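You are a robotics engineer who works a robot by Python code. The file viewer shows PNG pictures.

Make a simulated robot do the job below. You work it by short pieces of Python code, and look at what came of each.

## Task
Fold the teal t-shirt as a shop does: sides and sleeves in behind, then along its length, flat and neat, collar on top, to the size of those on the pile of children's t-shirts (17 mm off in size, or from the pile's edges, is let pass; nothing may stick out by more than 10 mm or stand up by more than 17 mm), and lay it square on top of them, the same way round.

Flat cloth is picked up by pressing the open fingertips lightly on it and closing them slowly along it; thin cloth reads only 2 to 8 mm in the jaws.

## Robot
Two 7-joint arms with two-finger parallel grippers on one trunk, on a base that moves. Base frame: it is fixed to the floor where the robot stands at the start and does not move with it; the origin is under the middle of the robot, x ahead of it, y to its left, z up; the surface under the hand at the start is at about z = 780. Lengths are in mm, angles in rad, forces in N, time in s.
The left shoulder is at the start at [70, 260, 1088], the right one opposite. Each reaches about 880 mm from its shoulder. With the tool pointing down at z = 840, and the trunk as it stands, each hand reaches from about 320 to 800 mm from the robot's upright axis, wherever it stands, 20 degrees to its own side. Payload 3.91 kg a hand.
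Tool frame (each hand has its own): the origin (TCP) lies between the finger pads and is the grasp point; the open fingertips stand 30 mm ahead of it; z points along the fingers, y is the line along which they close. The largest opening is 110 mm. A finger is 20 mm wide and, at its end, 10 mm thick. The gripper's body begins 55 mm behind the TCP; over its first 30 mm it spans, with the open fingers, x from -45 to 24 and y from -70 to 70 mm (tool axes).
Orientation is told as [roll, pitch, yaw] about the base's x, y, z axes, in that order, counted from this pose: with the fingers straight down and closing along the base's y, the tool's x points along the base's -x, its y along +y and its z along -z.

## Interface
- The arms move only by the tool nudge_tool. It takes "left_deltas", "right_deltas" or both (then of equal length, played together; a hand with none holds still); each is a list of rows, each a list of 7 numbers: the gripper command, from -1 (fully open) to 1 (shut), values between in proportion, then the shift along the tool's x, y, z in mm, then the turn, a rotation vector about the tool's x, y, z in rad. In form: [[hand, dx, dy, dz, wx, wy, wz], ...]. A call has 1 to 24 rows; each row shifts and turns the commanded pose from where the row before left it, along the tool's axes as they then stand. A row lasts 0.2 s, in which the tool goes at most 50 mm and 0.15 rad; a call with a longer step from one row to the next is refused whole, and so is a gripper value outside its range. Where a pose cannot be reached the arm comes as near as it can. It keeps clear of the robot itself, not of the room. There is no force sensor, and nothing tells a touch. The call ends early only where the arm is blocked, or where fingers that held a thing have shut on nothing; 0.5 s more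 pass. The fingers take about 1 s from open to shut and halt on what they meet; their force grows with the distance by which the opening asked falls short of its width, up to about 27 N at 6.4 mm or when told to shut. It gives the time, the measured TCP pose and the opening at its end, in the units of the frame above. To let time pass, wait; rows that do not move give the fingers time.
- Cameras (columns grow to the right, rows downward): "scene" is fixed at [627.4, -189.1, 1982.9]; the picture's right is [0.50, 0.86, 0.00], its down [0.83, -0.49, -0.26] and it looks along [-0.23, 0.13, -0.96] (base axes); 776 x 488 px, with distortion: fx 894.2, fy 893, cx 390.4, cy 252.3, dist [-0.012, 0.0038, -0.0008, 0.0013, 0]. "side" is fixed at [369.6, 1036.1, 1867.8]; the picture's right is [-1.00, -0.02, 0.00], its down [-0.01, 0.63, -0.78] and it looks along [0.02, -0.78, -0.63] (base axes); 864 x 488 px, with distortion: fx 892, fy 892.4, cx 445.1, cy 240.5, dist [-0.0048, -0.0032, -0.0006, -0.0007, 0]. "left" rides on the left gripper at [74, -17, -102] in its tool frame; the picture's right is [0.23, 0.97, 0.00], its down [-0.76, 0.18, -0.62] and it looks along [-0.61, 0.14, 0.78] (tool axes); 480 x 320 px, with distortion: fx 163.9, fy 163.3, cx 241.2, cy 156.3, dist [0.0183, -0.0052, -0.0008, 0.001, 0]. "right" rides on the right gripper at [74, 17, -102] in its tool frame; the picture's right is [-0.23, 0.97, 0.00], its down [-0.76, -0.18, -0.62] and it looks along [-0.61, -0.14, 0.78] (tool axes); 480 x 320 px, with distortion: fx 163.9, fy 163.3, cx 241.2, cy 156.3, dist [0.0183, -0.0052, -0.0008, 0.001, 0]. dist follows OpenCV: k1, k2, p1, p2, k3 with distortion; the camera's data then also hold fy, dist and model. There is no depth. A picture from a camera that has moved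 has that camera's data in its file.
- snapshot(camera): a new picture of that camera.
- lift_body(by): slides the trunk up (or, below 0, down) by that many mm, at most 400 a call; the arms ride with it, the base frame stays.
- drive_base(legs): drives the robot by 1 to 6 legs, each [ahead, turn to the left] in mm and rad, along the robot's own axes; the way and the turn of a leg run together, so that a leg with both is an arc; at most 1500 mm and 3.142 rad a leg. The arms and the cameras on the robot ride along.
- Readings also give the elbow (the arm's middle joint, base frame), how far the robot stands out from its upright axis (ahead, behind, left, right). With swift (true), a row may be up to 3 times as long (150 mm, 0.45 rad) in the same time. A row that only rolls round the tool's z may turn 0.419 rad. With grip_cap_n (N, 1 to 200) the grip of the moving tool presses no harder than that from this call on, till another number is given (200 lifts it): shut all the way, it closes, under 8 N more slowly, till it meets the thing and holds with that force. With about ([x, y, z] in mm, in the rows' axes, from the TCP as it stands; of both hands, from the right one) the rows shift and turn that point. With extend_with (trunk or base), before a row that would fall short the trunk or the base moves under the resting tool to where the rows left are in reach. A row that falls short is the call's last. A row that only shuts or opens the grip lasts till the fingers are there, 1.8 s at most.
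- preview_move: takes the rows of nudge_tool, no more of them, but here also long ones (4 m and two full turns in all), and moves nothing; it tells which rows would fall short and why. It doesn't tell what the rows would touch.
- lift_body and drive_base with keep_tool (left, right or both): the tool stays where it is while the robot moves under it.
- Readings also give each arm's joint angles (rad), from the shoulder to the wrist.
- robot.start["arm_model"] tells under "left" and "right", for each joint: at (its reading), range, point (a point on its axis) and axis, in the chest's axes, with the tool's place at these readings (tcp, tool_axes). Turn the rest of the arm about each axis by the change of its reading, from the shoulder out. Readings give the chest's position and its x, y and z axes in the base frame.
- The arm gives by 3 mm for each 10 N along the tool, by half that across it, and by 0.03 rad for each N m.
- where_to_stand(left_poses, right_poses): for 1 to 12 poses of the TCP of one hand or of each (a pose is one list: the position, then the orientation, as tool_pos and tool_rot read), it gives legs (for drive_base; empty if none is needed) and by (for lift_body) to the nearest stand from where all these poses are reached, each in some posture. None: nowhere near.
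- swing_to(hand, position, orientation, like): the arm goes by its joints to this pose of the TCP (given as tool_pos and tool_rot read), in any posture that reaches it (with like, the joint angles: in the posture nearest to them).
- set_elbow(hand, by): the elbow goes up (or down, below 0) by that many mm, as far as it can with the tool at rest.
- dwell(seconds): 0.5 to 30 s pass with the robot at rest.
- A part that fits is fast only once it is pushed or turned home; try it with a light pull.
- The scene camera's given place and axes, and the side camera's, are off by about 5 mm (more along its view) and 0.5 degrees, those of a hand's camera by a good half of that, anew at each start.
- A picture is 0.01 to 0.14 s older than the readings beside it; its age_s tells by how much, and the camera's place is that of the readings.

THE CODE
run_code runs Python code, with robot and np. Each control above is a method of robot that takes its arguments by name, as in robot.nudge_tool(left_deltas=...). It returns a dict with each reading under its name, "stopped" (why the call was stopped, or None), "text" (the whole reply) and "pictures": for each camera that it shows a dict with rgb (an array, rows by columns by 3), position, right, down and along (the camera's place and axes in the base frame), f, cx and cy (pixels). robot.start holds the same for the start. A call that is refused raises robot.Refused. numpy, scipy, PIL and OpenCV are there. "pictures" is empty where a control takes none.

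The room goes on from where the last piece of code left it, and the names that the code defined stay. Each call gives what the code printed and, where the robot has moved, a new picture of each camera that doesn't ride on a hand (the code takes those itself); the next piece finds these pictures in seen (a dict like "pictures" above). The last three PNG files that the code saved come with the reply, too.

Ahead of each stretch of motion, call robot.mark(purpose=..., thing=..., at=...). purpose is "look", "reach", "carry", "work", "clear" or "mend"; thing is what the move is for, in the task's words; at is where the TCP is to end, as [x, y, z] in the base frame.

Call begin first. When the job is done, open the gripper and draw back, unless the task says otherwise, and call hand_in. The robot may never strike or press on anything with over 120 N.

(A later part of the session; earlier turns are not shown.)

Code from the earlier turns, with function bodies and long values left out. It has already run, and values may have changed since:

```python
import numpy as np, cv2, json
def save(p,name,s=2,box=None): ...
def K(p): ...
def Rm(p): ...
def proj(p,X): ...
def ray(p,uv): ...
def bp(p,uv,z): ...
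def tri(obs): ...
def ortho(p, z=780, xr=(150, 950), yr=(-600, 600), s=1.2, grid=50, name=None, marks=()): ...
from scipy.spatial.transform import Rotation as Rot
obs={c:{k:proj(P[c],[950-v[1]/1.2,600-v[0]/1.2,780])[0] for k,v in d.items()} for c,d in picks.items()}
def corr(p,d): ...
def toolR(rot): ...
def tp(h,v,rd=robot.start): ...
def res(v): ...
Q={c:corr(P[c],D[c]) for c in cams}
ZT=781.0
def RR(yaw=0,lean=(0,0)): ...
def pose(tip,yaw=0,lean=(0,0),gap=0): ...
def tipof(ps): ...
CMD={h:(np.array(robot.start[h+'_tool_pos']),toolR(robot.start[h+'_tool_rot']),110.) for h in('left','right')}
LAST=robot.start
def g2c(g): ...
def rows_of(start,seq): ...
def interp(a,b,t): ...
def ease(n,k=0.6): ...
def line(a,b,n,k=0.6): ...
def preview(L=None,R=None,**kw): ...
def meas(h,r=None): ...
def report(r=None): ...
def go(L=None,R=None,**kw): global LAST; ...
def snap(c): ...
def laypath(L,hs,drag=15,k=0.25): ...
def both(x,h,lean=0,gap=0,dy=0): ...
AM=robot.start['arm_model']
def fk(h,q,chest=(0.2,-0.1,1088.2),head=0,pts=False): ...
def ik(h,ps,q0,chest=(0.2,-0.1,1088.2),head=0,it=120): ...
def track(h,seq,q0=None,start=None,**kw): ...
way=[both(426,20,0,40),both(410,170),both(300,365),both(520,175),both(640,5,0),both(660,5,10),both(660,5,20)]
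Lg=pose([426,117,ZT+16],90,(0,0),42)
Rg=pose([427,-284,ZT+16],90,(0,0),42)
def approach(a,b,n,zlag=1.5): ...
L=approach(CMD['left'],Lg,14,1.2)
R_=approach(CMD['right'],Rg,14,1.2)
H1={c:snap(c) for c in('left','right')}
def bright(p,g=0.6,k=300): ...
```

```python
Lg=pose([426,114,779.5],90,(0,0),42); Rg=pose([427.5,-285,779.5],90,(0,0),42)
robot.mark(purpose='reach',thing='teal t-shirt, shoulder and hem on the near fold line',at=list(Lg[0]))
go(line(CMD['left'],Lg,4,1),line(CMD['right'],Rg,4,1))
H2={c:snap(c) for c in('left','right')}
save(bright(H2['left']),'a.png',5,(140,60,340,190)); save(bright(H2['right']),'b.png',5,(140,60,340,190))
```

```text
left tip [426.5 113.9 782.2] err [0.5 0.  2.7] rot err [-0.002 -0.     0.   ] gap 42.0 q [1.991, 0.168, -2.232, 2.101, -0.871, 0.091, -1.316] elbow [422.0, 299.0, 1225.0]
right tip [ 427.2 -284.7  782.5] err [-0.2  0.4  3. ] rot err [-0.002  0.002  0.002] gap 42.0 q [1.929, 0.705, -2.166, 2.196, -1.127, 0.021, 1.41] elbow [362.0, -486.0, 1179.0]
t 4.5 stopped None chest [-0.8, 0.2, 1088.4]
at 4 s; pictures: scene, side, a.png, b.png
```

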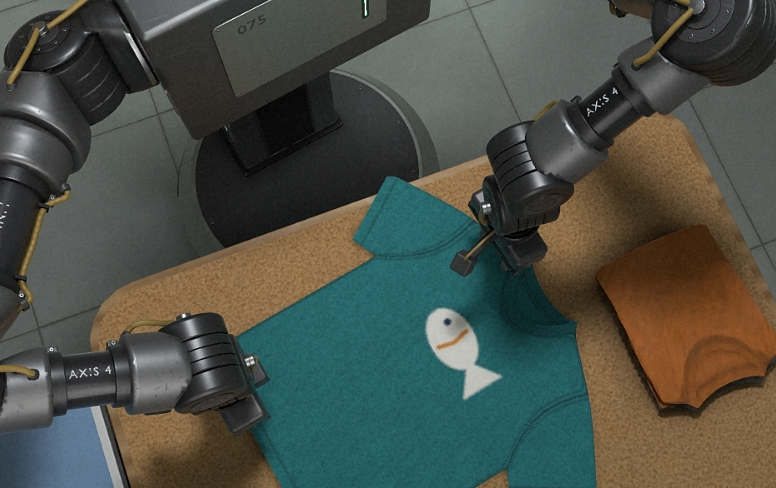

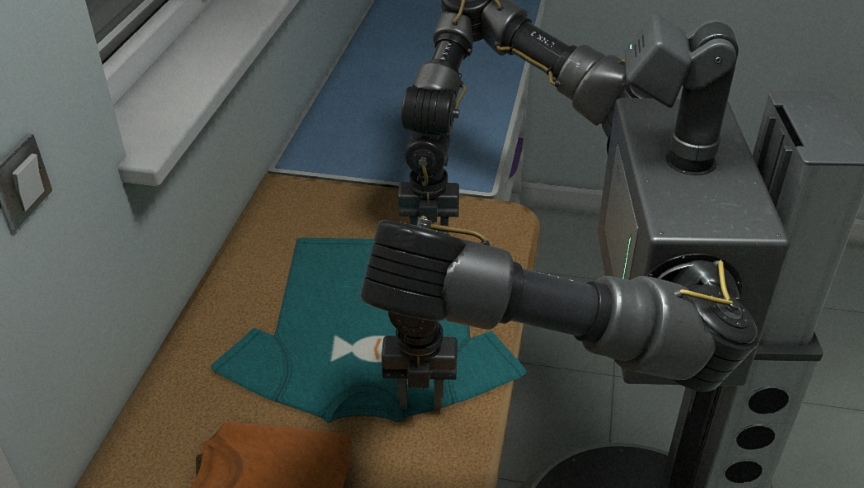

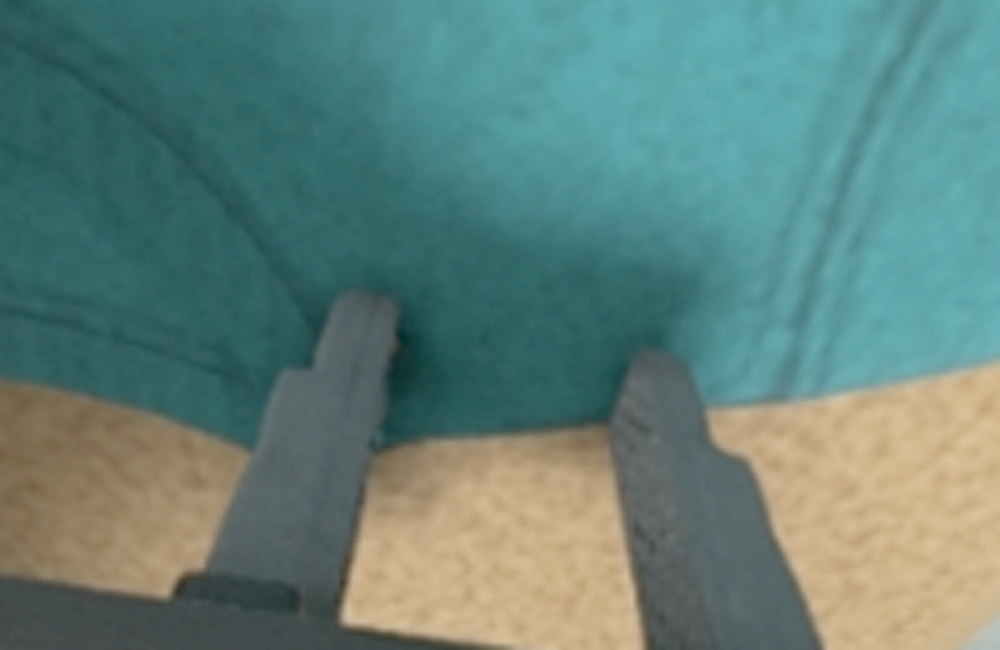

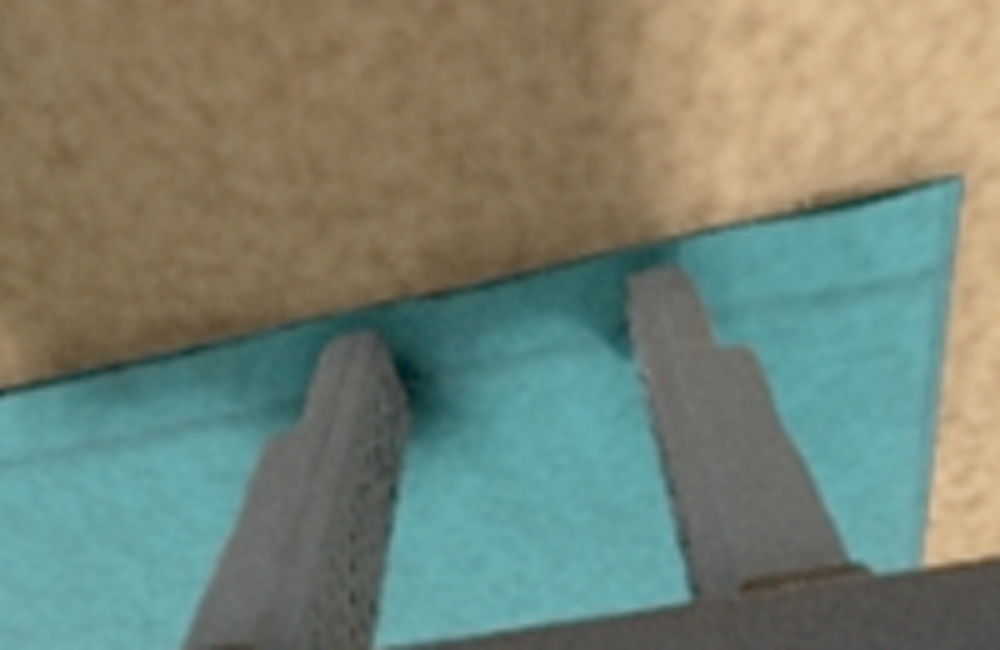

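```python
def withgap(ps,g,dz=0): return (ps[0]+np.array([0,0,dz]),ps[1],float(g))
gs=[35,28,21,14,7,0,0]
robot.mark(purpose='work',thing='teal t-shirt: pinch the fold line',at=list(CMD['left'][0]))
go([withgap(CMD['left'],g,0.7) for g in gs],[withgap(CMD['right'],g,0.7) for g in gs])
def hands(box=(140,60,340,190),s=5):
    H={c:snap(c) for c in('left','right')}
    save(bright(H['left']),'a.png',s,box); save(bright(H['right']),'b.png',s,box); return H
H3=hands()
```

```text
left tip [426.  113.1 782.3] err [-0.2 -0.8  2.1] rot err [-0.003 -0.007  0.003] gap 5.9 q [1.991, 0.168, -2.229, 2.108, -0.871, 0.082, -1.307] elbow [422.0, 299.0, 1225.0]
right tip [ 427.2 -284.4  782.6] err [-0.4  0.7  2.4] rot err [-0.003 -0.004  0.003] gap 2.4 q [1.929, 0.705, -2.164, 2.203, -1.129, 0.014, 1.417] elbow [362.0, -486.0, 1179.0]
t 11.8 stopped None chest [-0.5, 0.0, 1088.1]
at 12 s; pictures: scene, side, a.png, b.png
```

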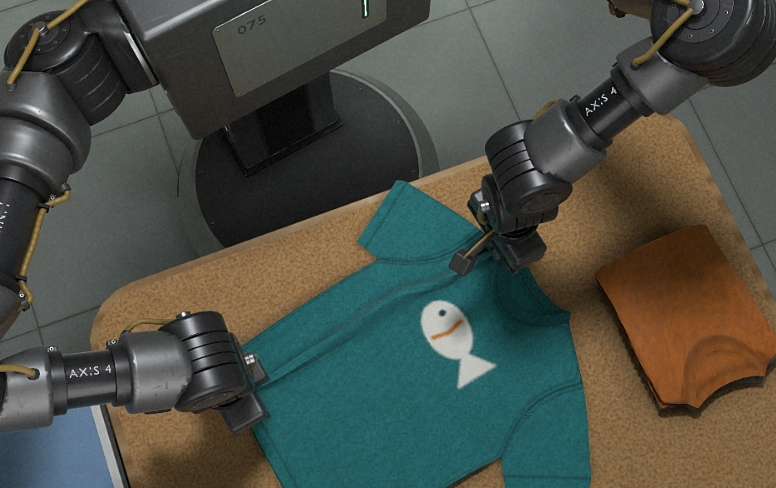

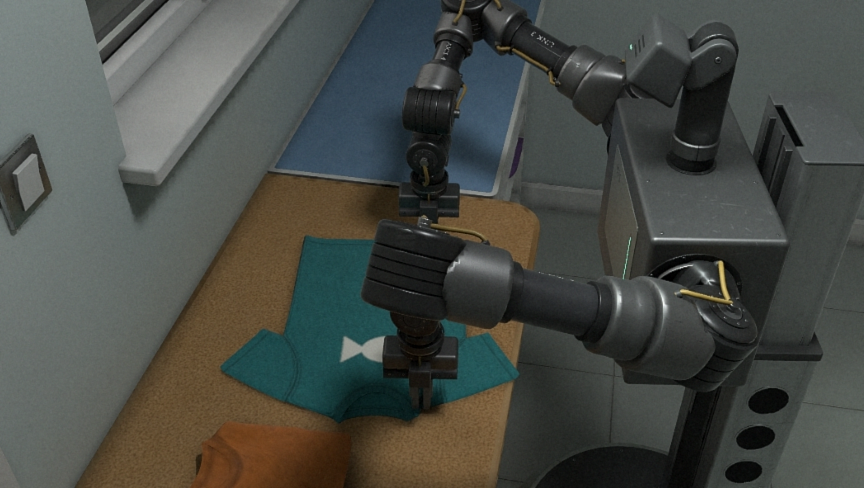

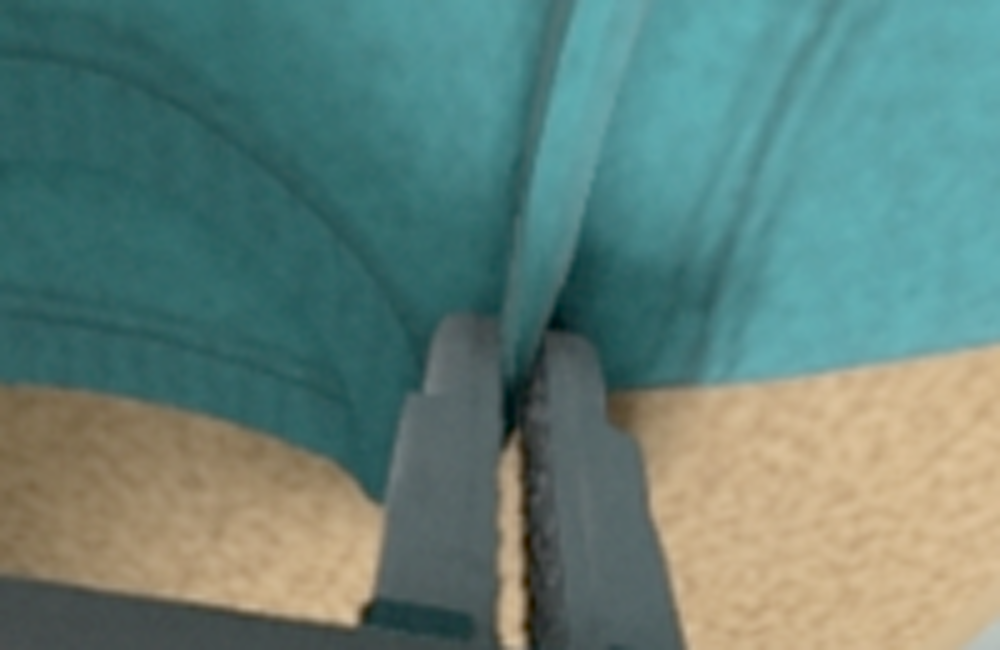

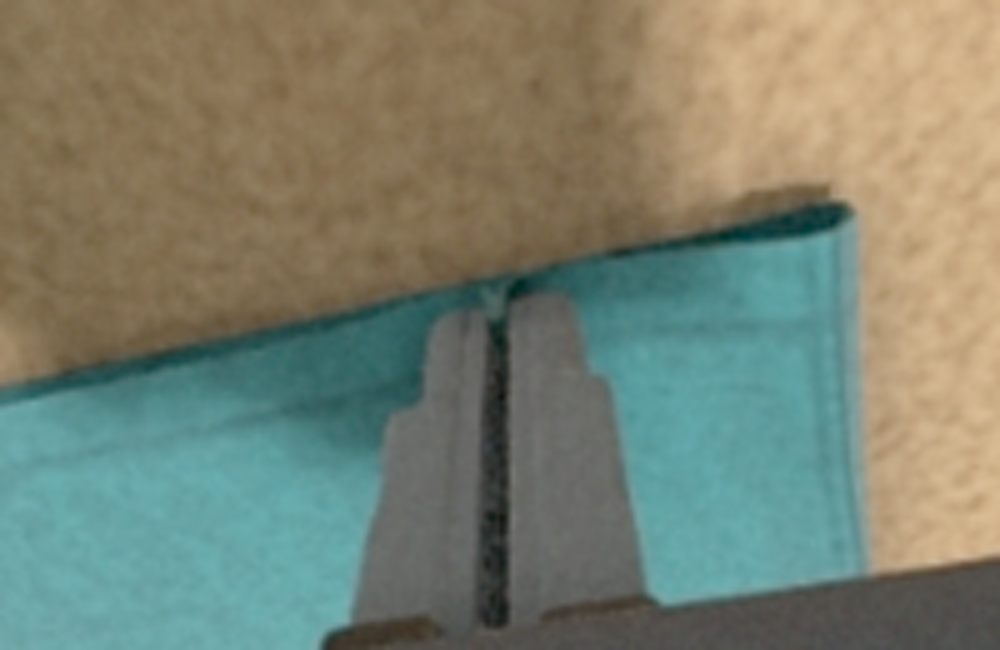

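```python
robot.mark(purpose='mend',thing='teal t-shirt: take both layers of the hem',at=[417,-285,824])
c=CMD['right']
seq=[withgap(c,g,dz) for g,dz in ((12,0.2),(22,0.5),(32,0.8),(42,1.2))]+[withgap(c,42,1.5),withgap(c,42,8)]
up=withgap(c,42,16)
tgt=pose([417,-285,795],180,(0,-3),36)
seq+=[up]+[ (p[0]+np.array([0,0,8*np.sin(np.pi*(i+1)/12)]),p[1],p[2]) for i,p in enumerate(line(up,tgt,12,0.2))]
go(None,seq)
H4=snap('right'); save(bright(H4),'a.png',2)
ortho(bright(H4),z=783,xr=(320,560),yr=(-360,-160),s=4,grid=20,name='o1.png')
```

```text
left tip [426.1 113.  782.3] err [-0.1 -0.9  2.1] rot err [-0.003 -0.005  0.003] gap 5.9 q [1.993, 0.168, -2.229, 2.11, -0.871, 0.084, -1.307] elbow [422.0, 299.0, 1225.0]
right tip [ 416.5 -285.2  795.3] err [-0.6 -0.2  0.3] rot err [ 0.002 -0.002  0.004] gap 36.0 q [1.97, 0.768, -2.164, 2.25, -1.103, 0.044, -0.168] elbow [344.0, -504.0, 1185.0]
t 16.9 stopped None chest [-0.2, -0.3, 1087.6]
at 17 s; pictures: scene, side, a.png, o1.png
```

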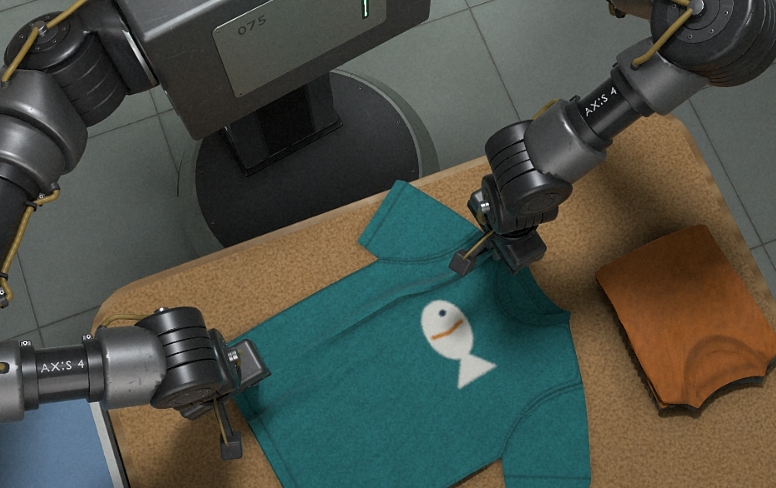

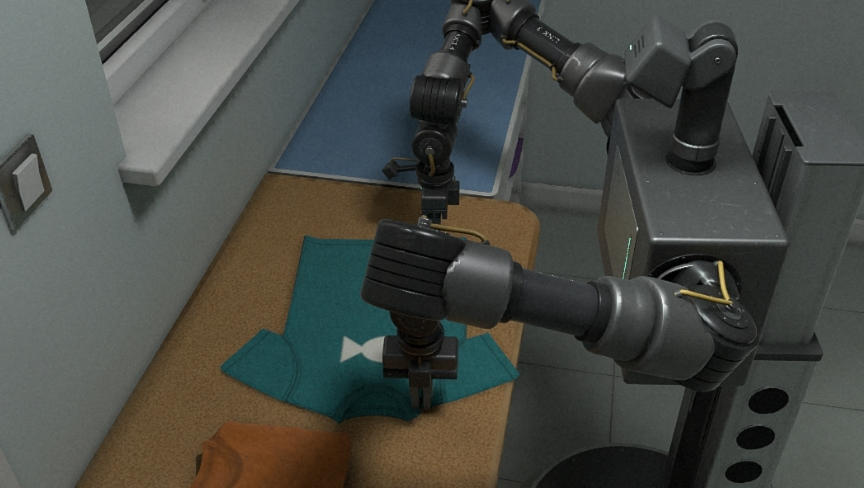

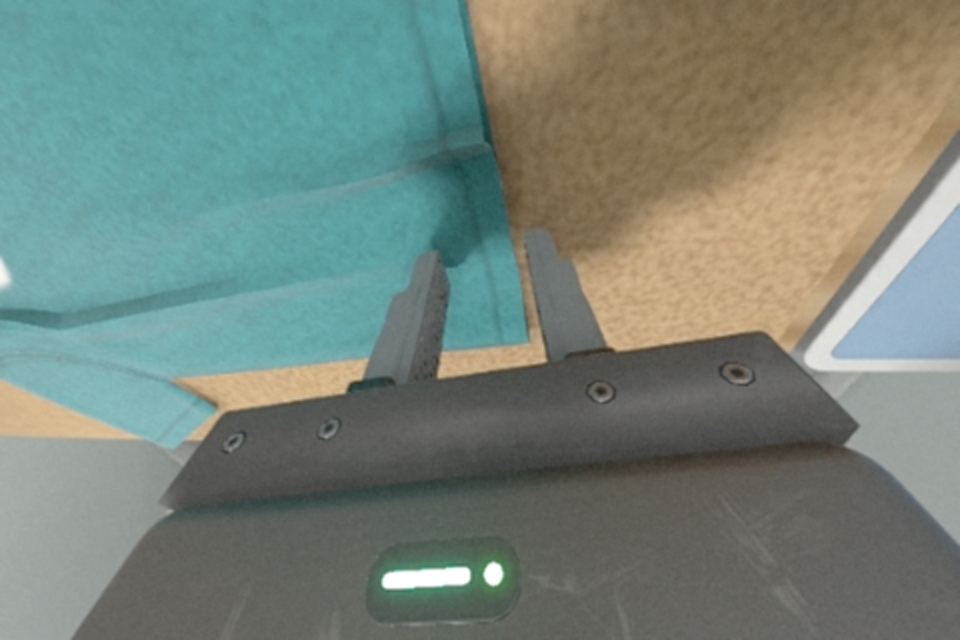

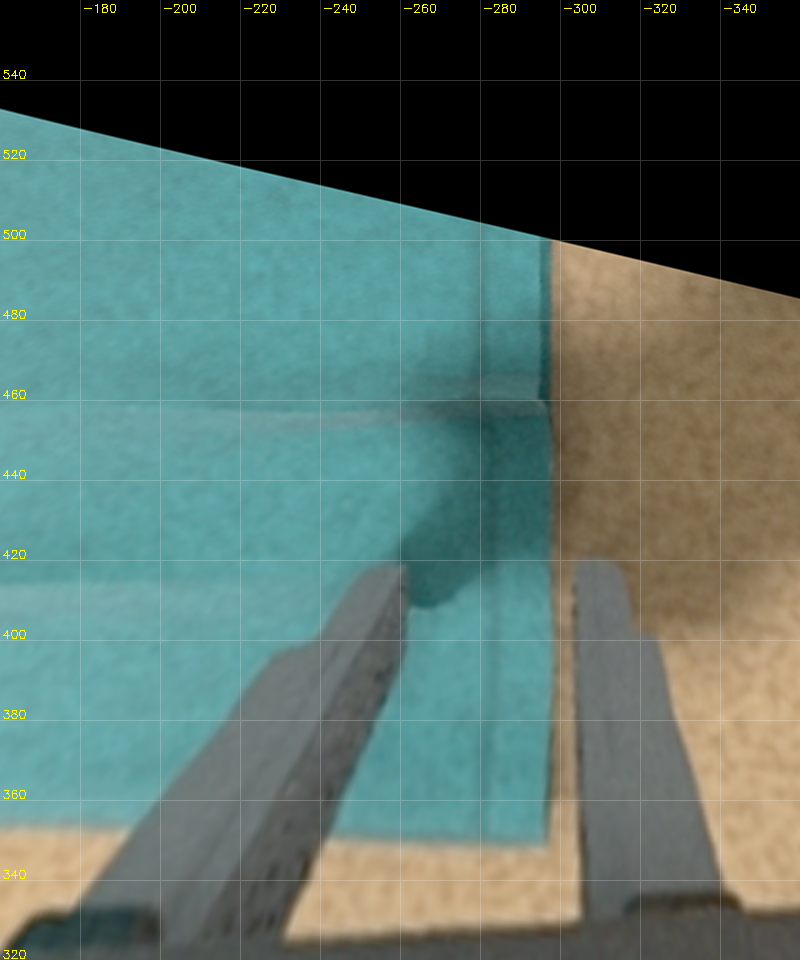

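```python
robot.mark(purpose='mend',thing='teal t-shirt: take both layers of the hem',at=[416,-270,812])
down=pose([416.5,-284,779.8],180,(0,-3),36)
seq=line(CMD['right'],down,4,1)+[down]
for g in (31,26,21,16,11,6,0):
    seq.append(pose([416.5,-266-max(g,5)/2,779.8],180,(0,-3),g))
seq.append(seq[-1])
go(None,seq)
H4=snap('right'); save(bright(H4),'a.png',6,(160,50,320,190))
```

```text
left tip [426.  113.  782.3] err [-0.2 -0.9  2.1] rot err [-0.003 -0.005  0.003] gap 5.9 q [1.991, 0.168, -2.231, 2.108, -0.871, 0.08, -1.307] elbow [422.0, 299.0, 1225.0]
right tip [ 416.1 -269.5  782. ] err [-0.4 -1.1  2.2] rot err [ 0.004 -0.    -0.004] gap 2.8 q [1.93, 0.717, -2.171, 2.241, -1.072, 0.007, -0.127] elbow [359.0, -490.0, 1179.0]
t 20.2 stopped None chest [-0.5, -0.2, 1088.7]
at 20 s; pictures: scene, side, a.png
```

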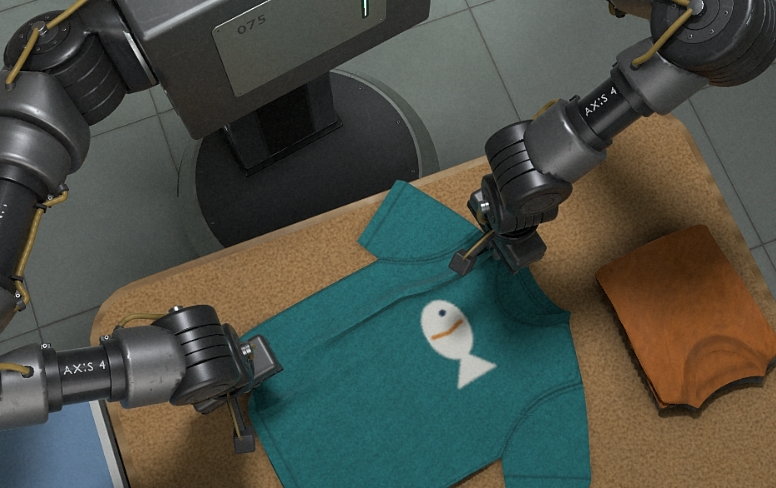

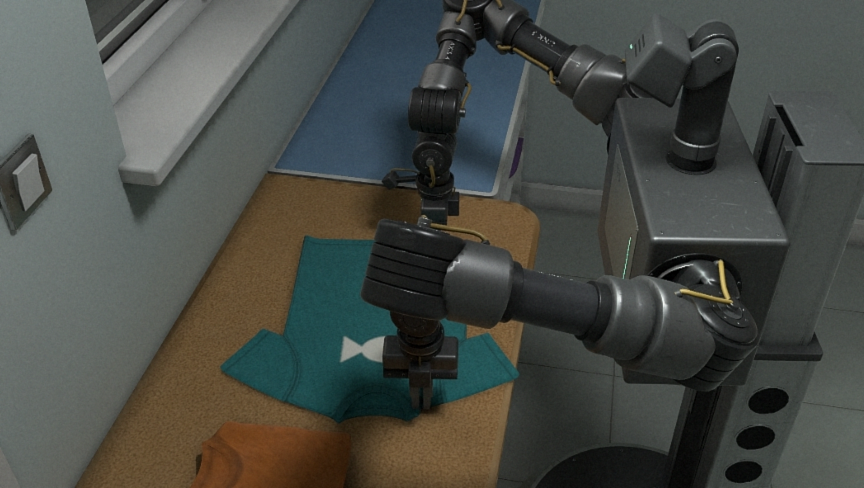

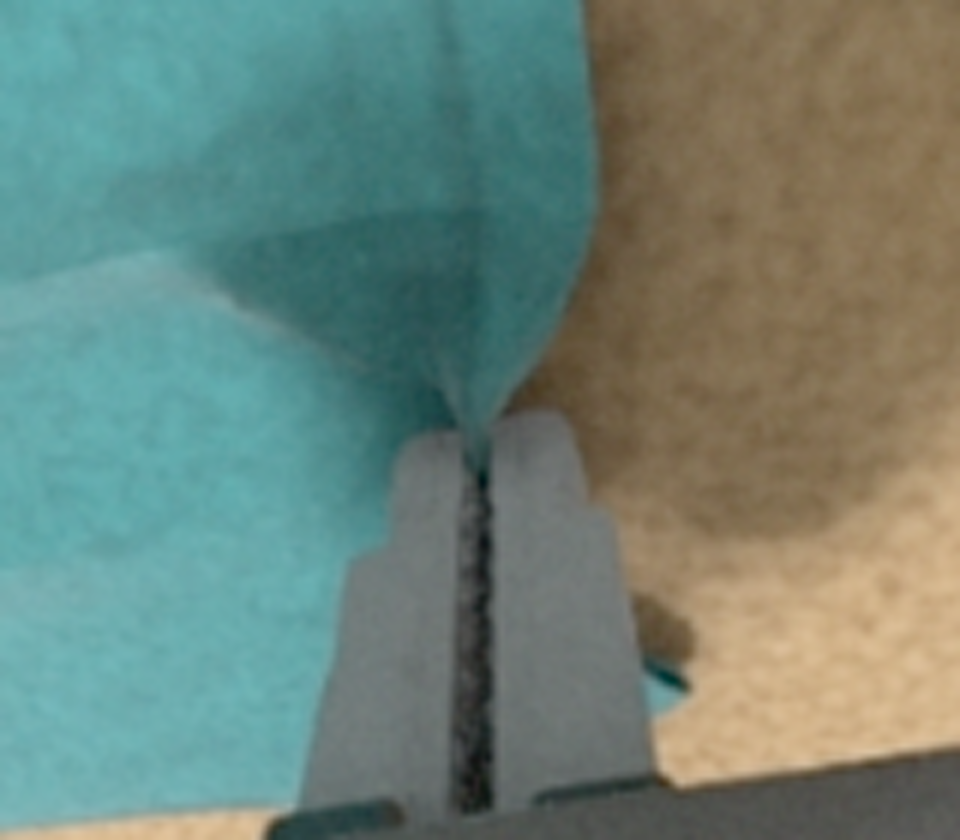

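```python
ZT=780.5
robot.mark(purpose='work',thing='teal t-shirt: lift by the fold line to turn it over',at=[424,114,875])
Lg=pose([424,114,ZT+62],90,(0,0),0); Rg=pose([420,-269,ZT+72],180,(0,-3),0)
go(line(CMD['left'],Lg,5,0.8),line(CMD['right'],Rg,5,0.8))
H=hands((0,0,480,240),3)
```

```text
left tip [424.2 113.8 843.1] err [ 0.1 -0.1  0.6] rot err [-0.004 -0.004  0.002] gap 3.5 q [2.135, 0.201, -2.171, 2.15, -0.888, 0.222, -1.279] elbow [397.0, 310.0, 1274.0]
right tip [ 419.8 -268.8  853. ] err [-0.1  0.1  0.4] rot err [ 0.006  0.004 -0.002] gap 2.8 q [2.096, 0.738, -2.1, 2.269, -1.148, 0.201, -0.094] elbow [336.0, -495.0, 1224.0]
t 21.7 stopped None chest [0.6, 0.1, 1088.3]
at 22 s; pictures: scene, side, a.png, b.png
```

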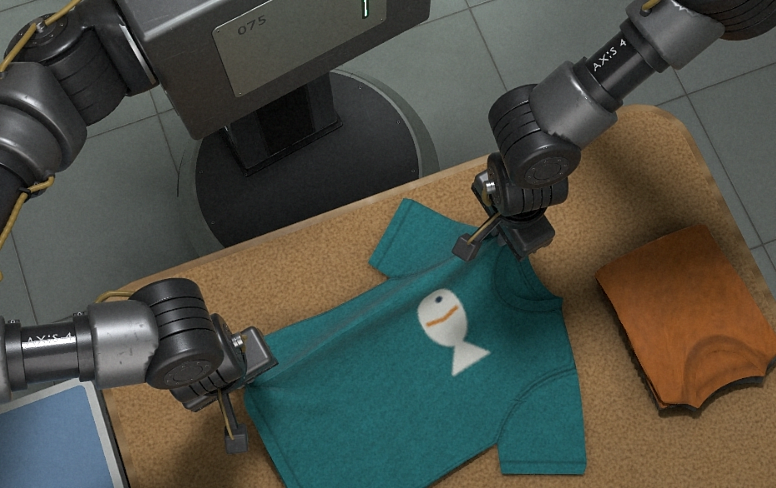

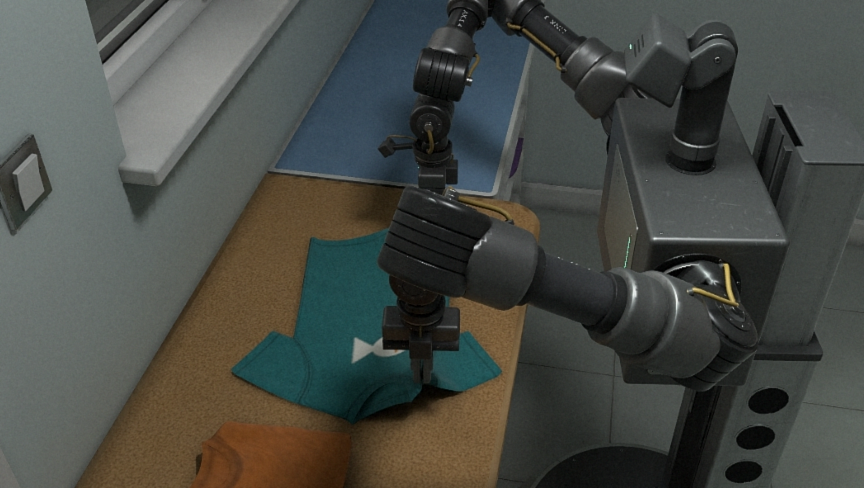

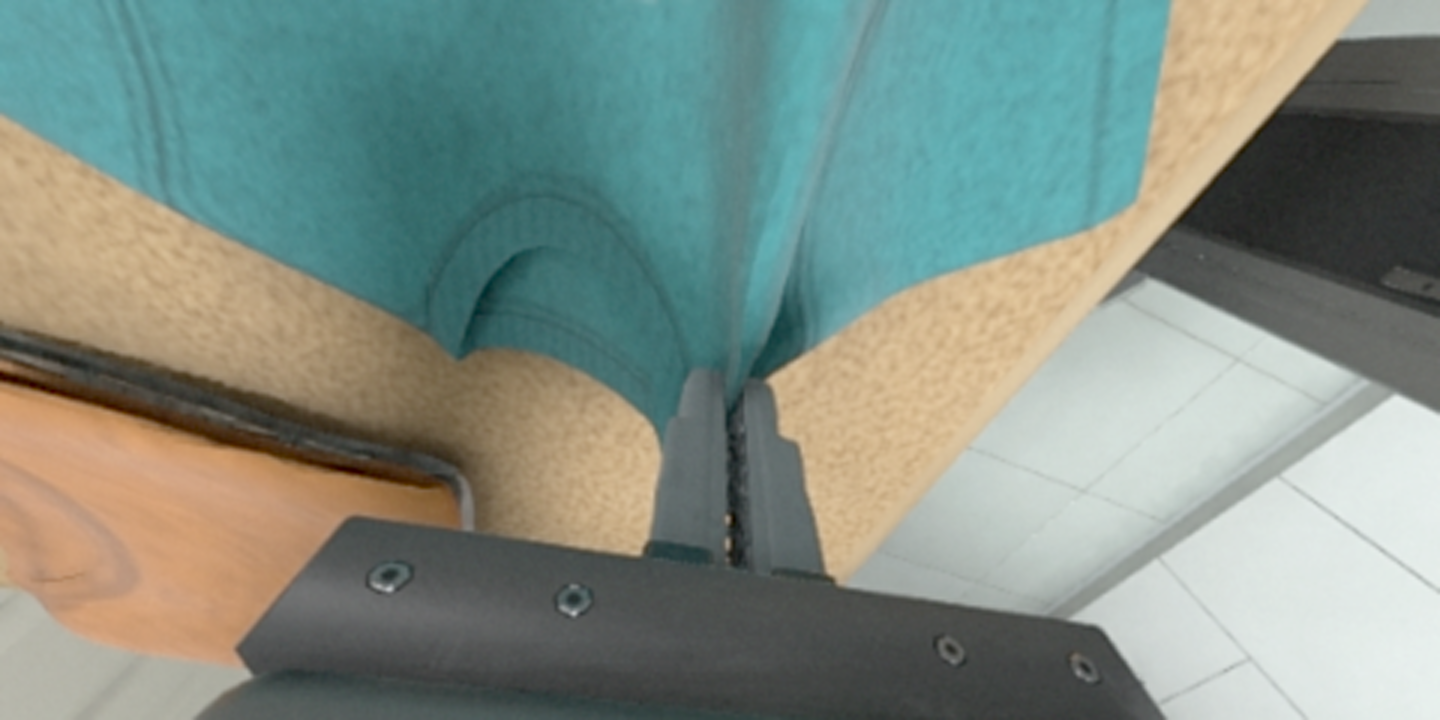

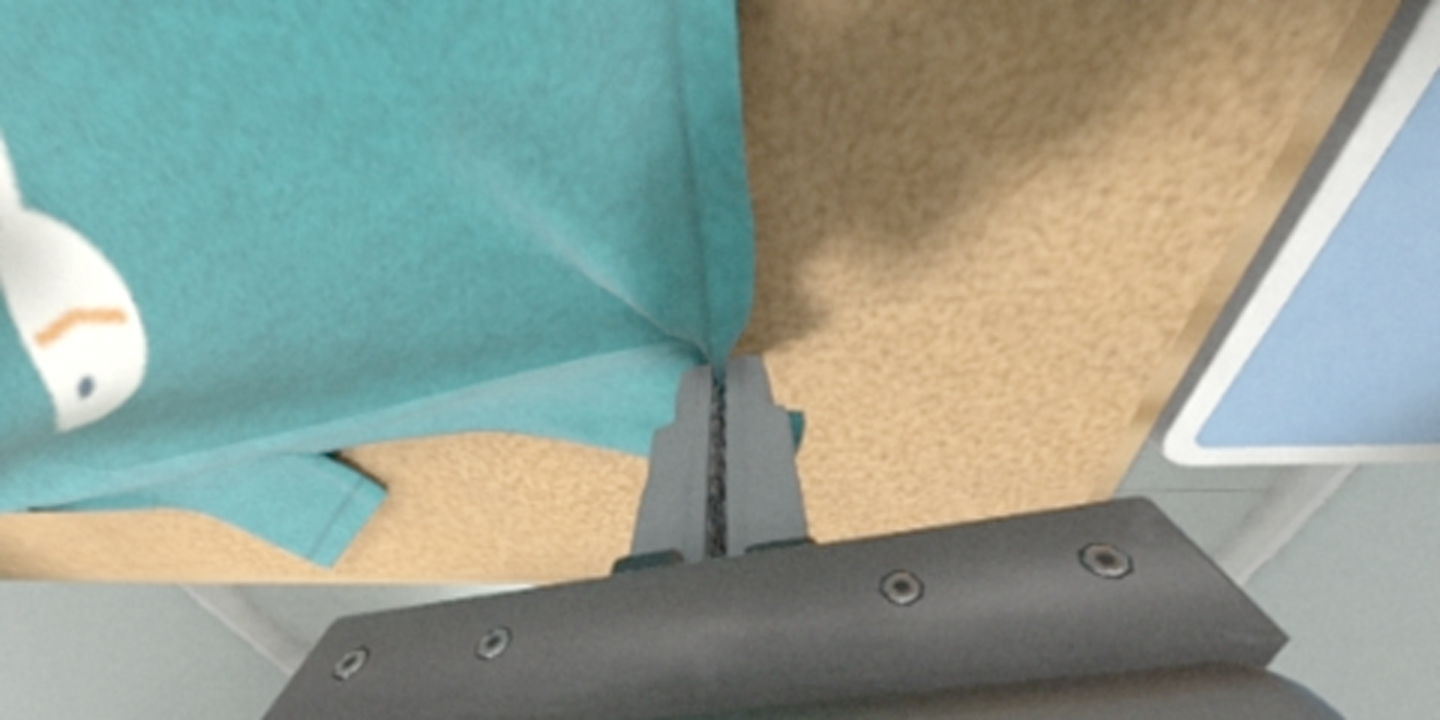

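```python
from scipy.interpolate import PchipInterpolator
def spline(a,ways,n,k=0.5):
    """smooth path through poses, paced by path length"""
    ps=[a]+list(ways); T=np.array([tipof(p) for p in ps])
    d=np.linalg.norm(np.diff(T,axis=0),axis=1)+np.array([100*np.linalg.norm(Rot.from_matrix(p[1].T@q[1]).as_rotvec()) for p,q in zip(ps,ps[1:])])+1e-3
    u=np.r_[0,np.cumsum(d)]/d.sum(); return spline_u(ps,u,ease(n,k))
def spline_u(ps,u,ts):
    T=np.array([tipof(p) for p in ps]); f=PchipInterpolator(u,T,axis=0); out=[]
    for t in ts:
        i=min(np.searchsorted(u,t,side='right')-1,len(ps)-2); p=interp(ps[i],ps[i+1],(t-u[i])/(u[i+1]-u[i]))
        out.append((f(t)-30*p[1][:,2],p[1],p[2]))
    return out
def spline2(wl,wr,n,k=0.5):
    pl=[CMD['left']]+list(wl); pr=[CMD['right']]+list(wr)
    def ds(ps):
        T=np.array([tipof(p) for p in ps])
        return np.linalg.norm(np.diff(T,axis=0),axis=1)+np.array([200*np.linalg.norm(Rot.from_matrix(p[1].T@q[1]).as_rotvec()) for p,q in zip(ps,ps[1:])])+1e-3
    d=np.maximum(ds(pl),ds(pr)); u=np.r_[0,np.cumsum(d)]/d.sum()
    return spline_u(pl,u,ease(n,k)),spline_u(pr,u,ease(n,k))
def hang(x,h,dh=15,lean=0,dy=0): return pose([x,113+dy,ZT+h],90,(lean,0),0),pose([x-2,-273+dy,ZT+h+dh],180,(lean,-3),0)
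w=[hang(405,180),hang(360,280),hang(318,345)]
L,R_=spline2([a for a,b in w],[b for a,b in w],16,0.7)
r=preview(L,R_)
if 'fall short' not in r['text'] or 'no row' in r['text']:
    robot.mark(purpose='work',thing='teal t-shirt: lift by the fold line to turn it over',at=list(L[-1][0]))
    go(L,R_)
    H=hands((0,0,480,240),3)
```

```text
every row is in reach
left tip [ 318.   112.9 1125.7] err [ 0.1 -0.1  0.2] rot err [-0.     0.004  0.002] gap 3.5 q [2.728, 0.361, -1.78, 2.128, -1.063, 1.019, -1.211] elbow [223.0, 365.0, 1420.0]
right tip [ 315.9 -273.2 1141.1] err [ 0.  -0.2  0.6] rot err [ 0.002  0.005 -0.002] gap 2.8 q [2.902, 0.716, -2.007, 2.192, -1.386, 1.079, -0.187] elbow [155.0, -487.0, 1380.0]
t 25.7 stopped None chest [0.4, -0.2, 1088.2]
at 26 s; pictures: scene, side, a.png, b.png
```

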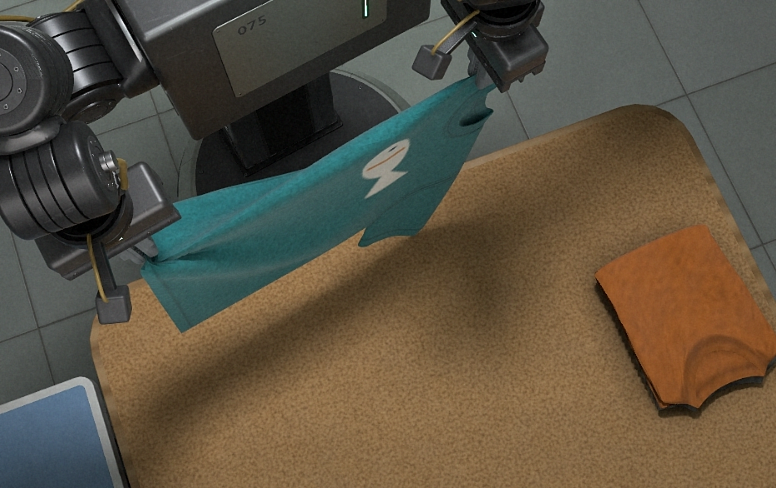

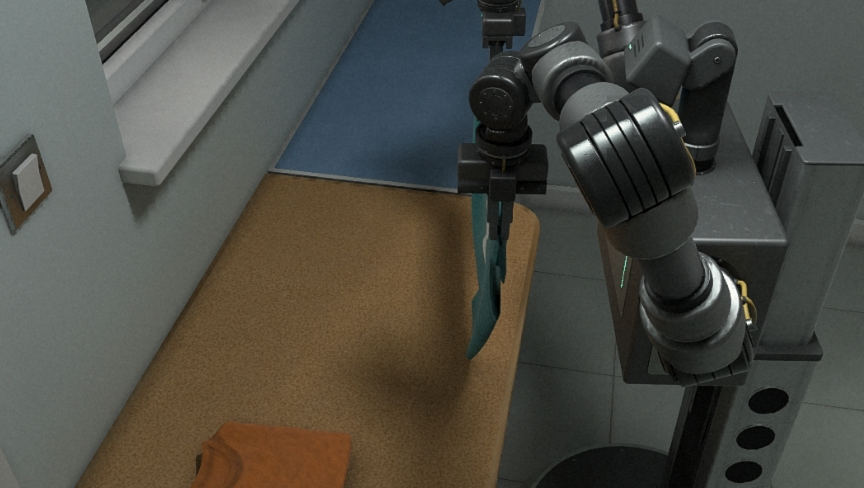

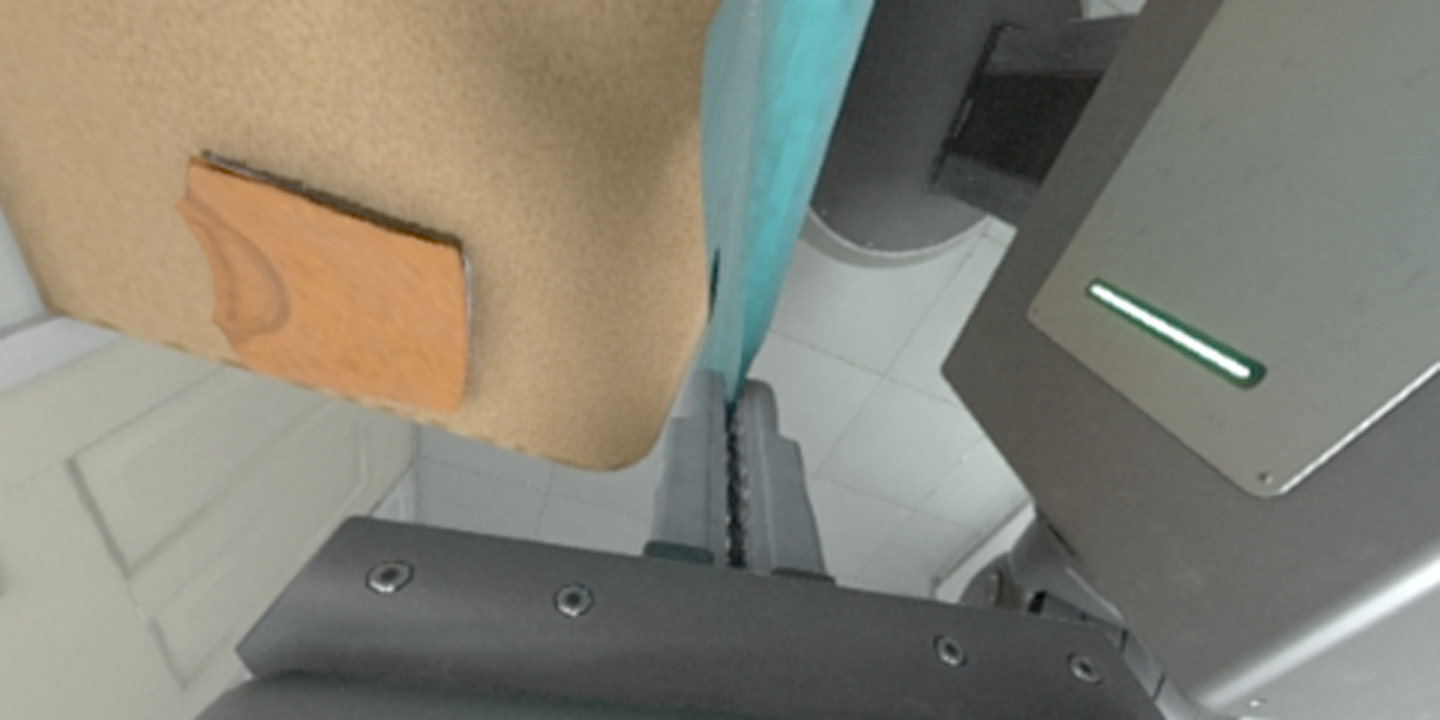

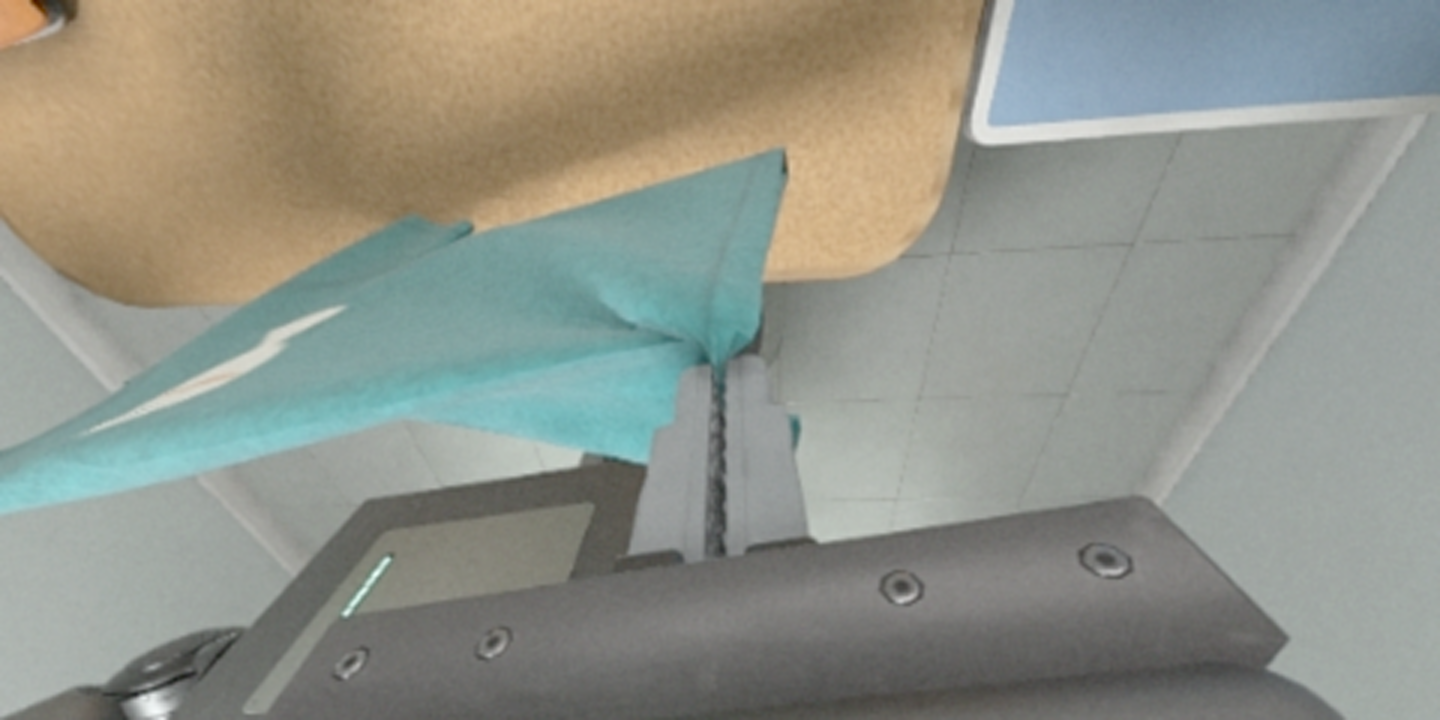

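```python
S=snap('scene'); Sd=snap('side')
print('tip',tri([(S,(417,236)),(Sd,(469.5,359)),(H['right'],(412/3,215/3))]))
print('low',tri([(S,(360,246)),(H['right'],(470/3,222/3))]))
print('hem',tri([(S,(183,331)),(H['right'],(783/3,150/3))]))
save(bright(Sd),'a.png',5,(420,180,560,380)); save(bright(S),'b.png',3,(100,50,560,350))
ortho(H['left'],z=814,xr=(480,800),yr=(130,450),s=3,grid=20,name='o1.png')
Hpile=H['left']
```

```text
tip (array([353.41882058,  27.12516801, 795.52908535]), [4.231569121015393, 3.3854404503454076, 1.064187235452673])
low (array([343.24380086, -54.03469061, 851.1795591 ]), [1.2562369636378772, 1.2562369636378414])
hem (array([ 338.84657112, -302.12994608,  890.25961433]), [1.158812545656105, 1.1588125456562381])
at 27 s; pictures: a.png, b.png, o1.png
```

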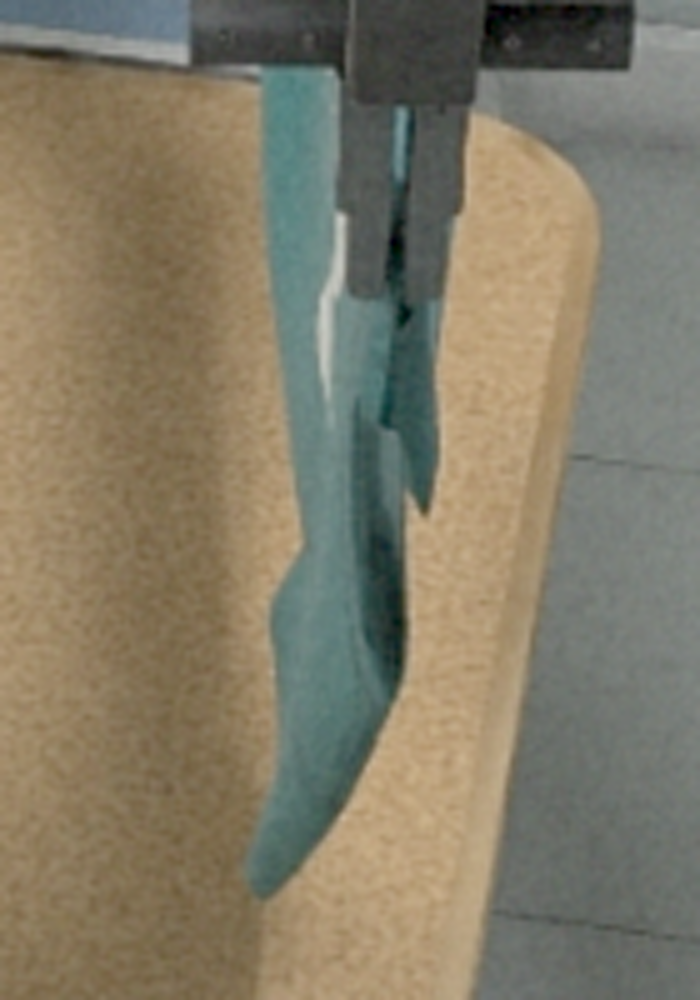

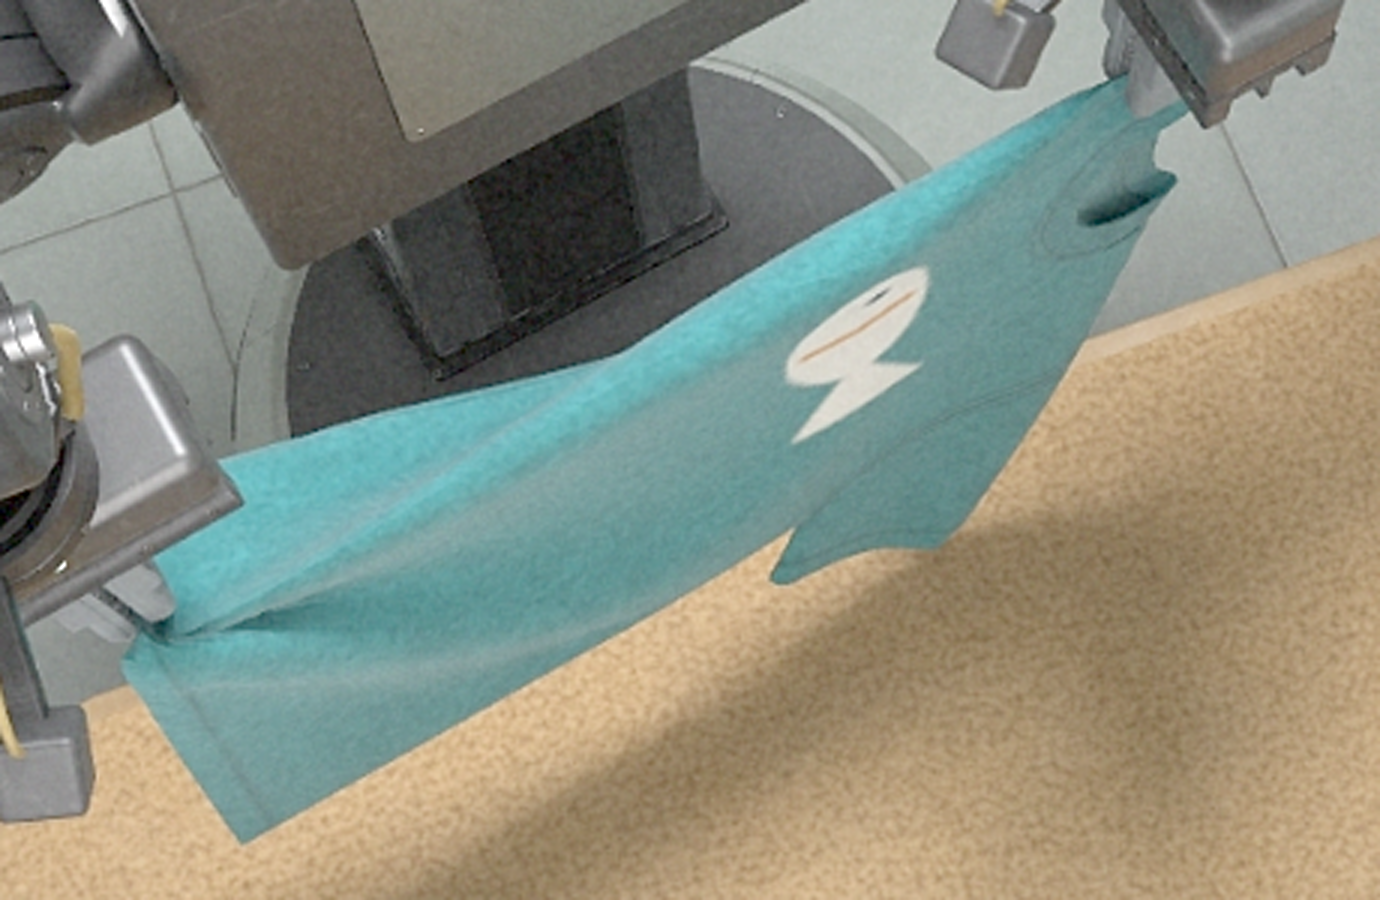

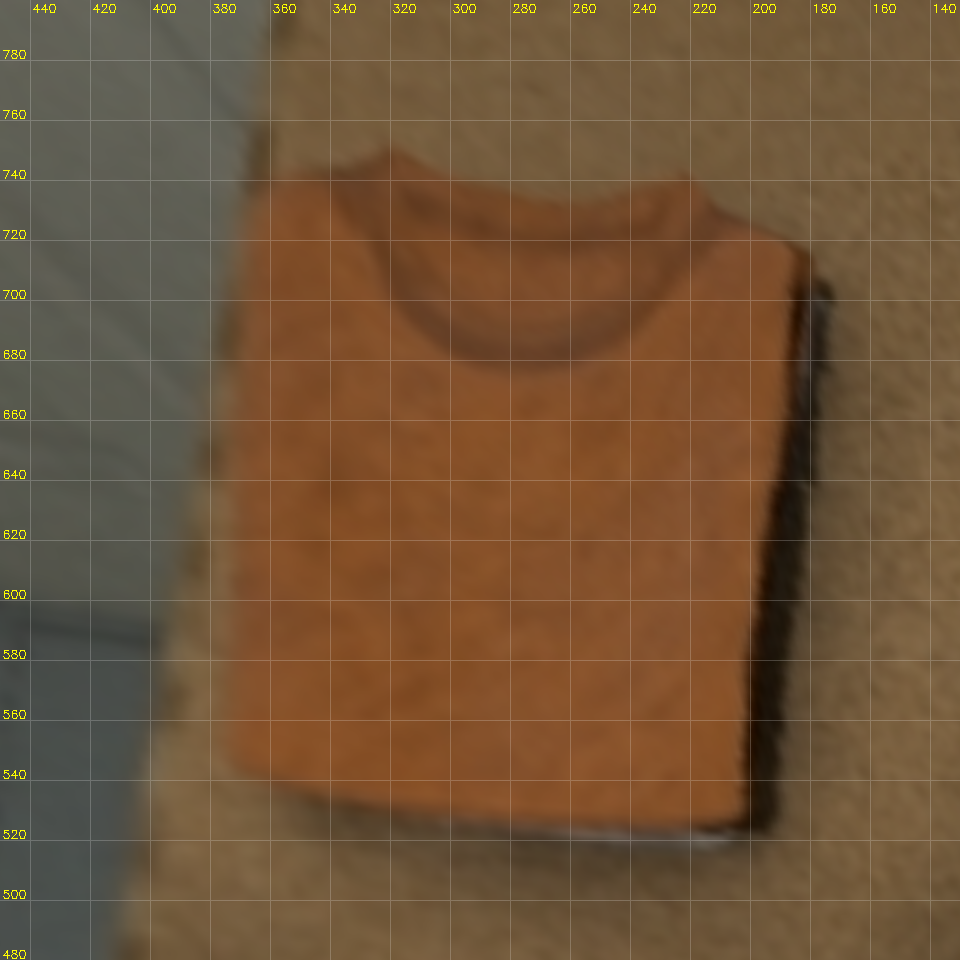

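```python
w=[hang(280,350,15,10),hang(243,338,15,19)]
L,R_=spline2([a for a,b in w],[b for a,b in w],7,0.8)
r=preview(L,R_)
if 'every row is in reach' in r['text']:
    robot.mark(purpose='work',thing='teal t-shirt: turn it over, sleeve trailing over the table edge',at=list(L[-1][0]))
    go(L,R_)
    H=hands((0,0,480,240),2); S=snap('scene'); Sd=snap('side')
```

```text
every row is in reach
left tip [ 243.3  113.4 1118.3] err [ 0.2  0.3 -0.2] rot err [ 0.002 -0.002 -0.002] gap 3.5 q [2.574, 0.428, -1.63, 2.194, -0.92, 1.237, -0.948] elbow [264.0, 389.0, 1389.0]
right tip [ 240.9 -273.5 1133.9] err [-0.1 -0.6  0.4] rot err [ 0.002  0.001 -0.003] gap 2.8 q [2.923, 0.717, -2.066, 2.265, -1.335, 1.374, -0.152] elbow [150.0, -488.0, 1382.0]
t 28.9 stopped None chest [0.3, -0.1, 1088.6]
at 30 s; pictures: scene, side, a.png, b.png
```

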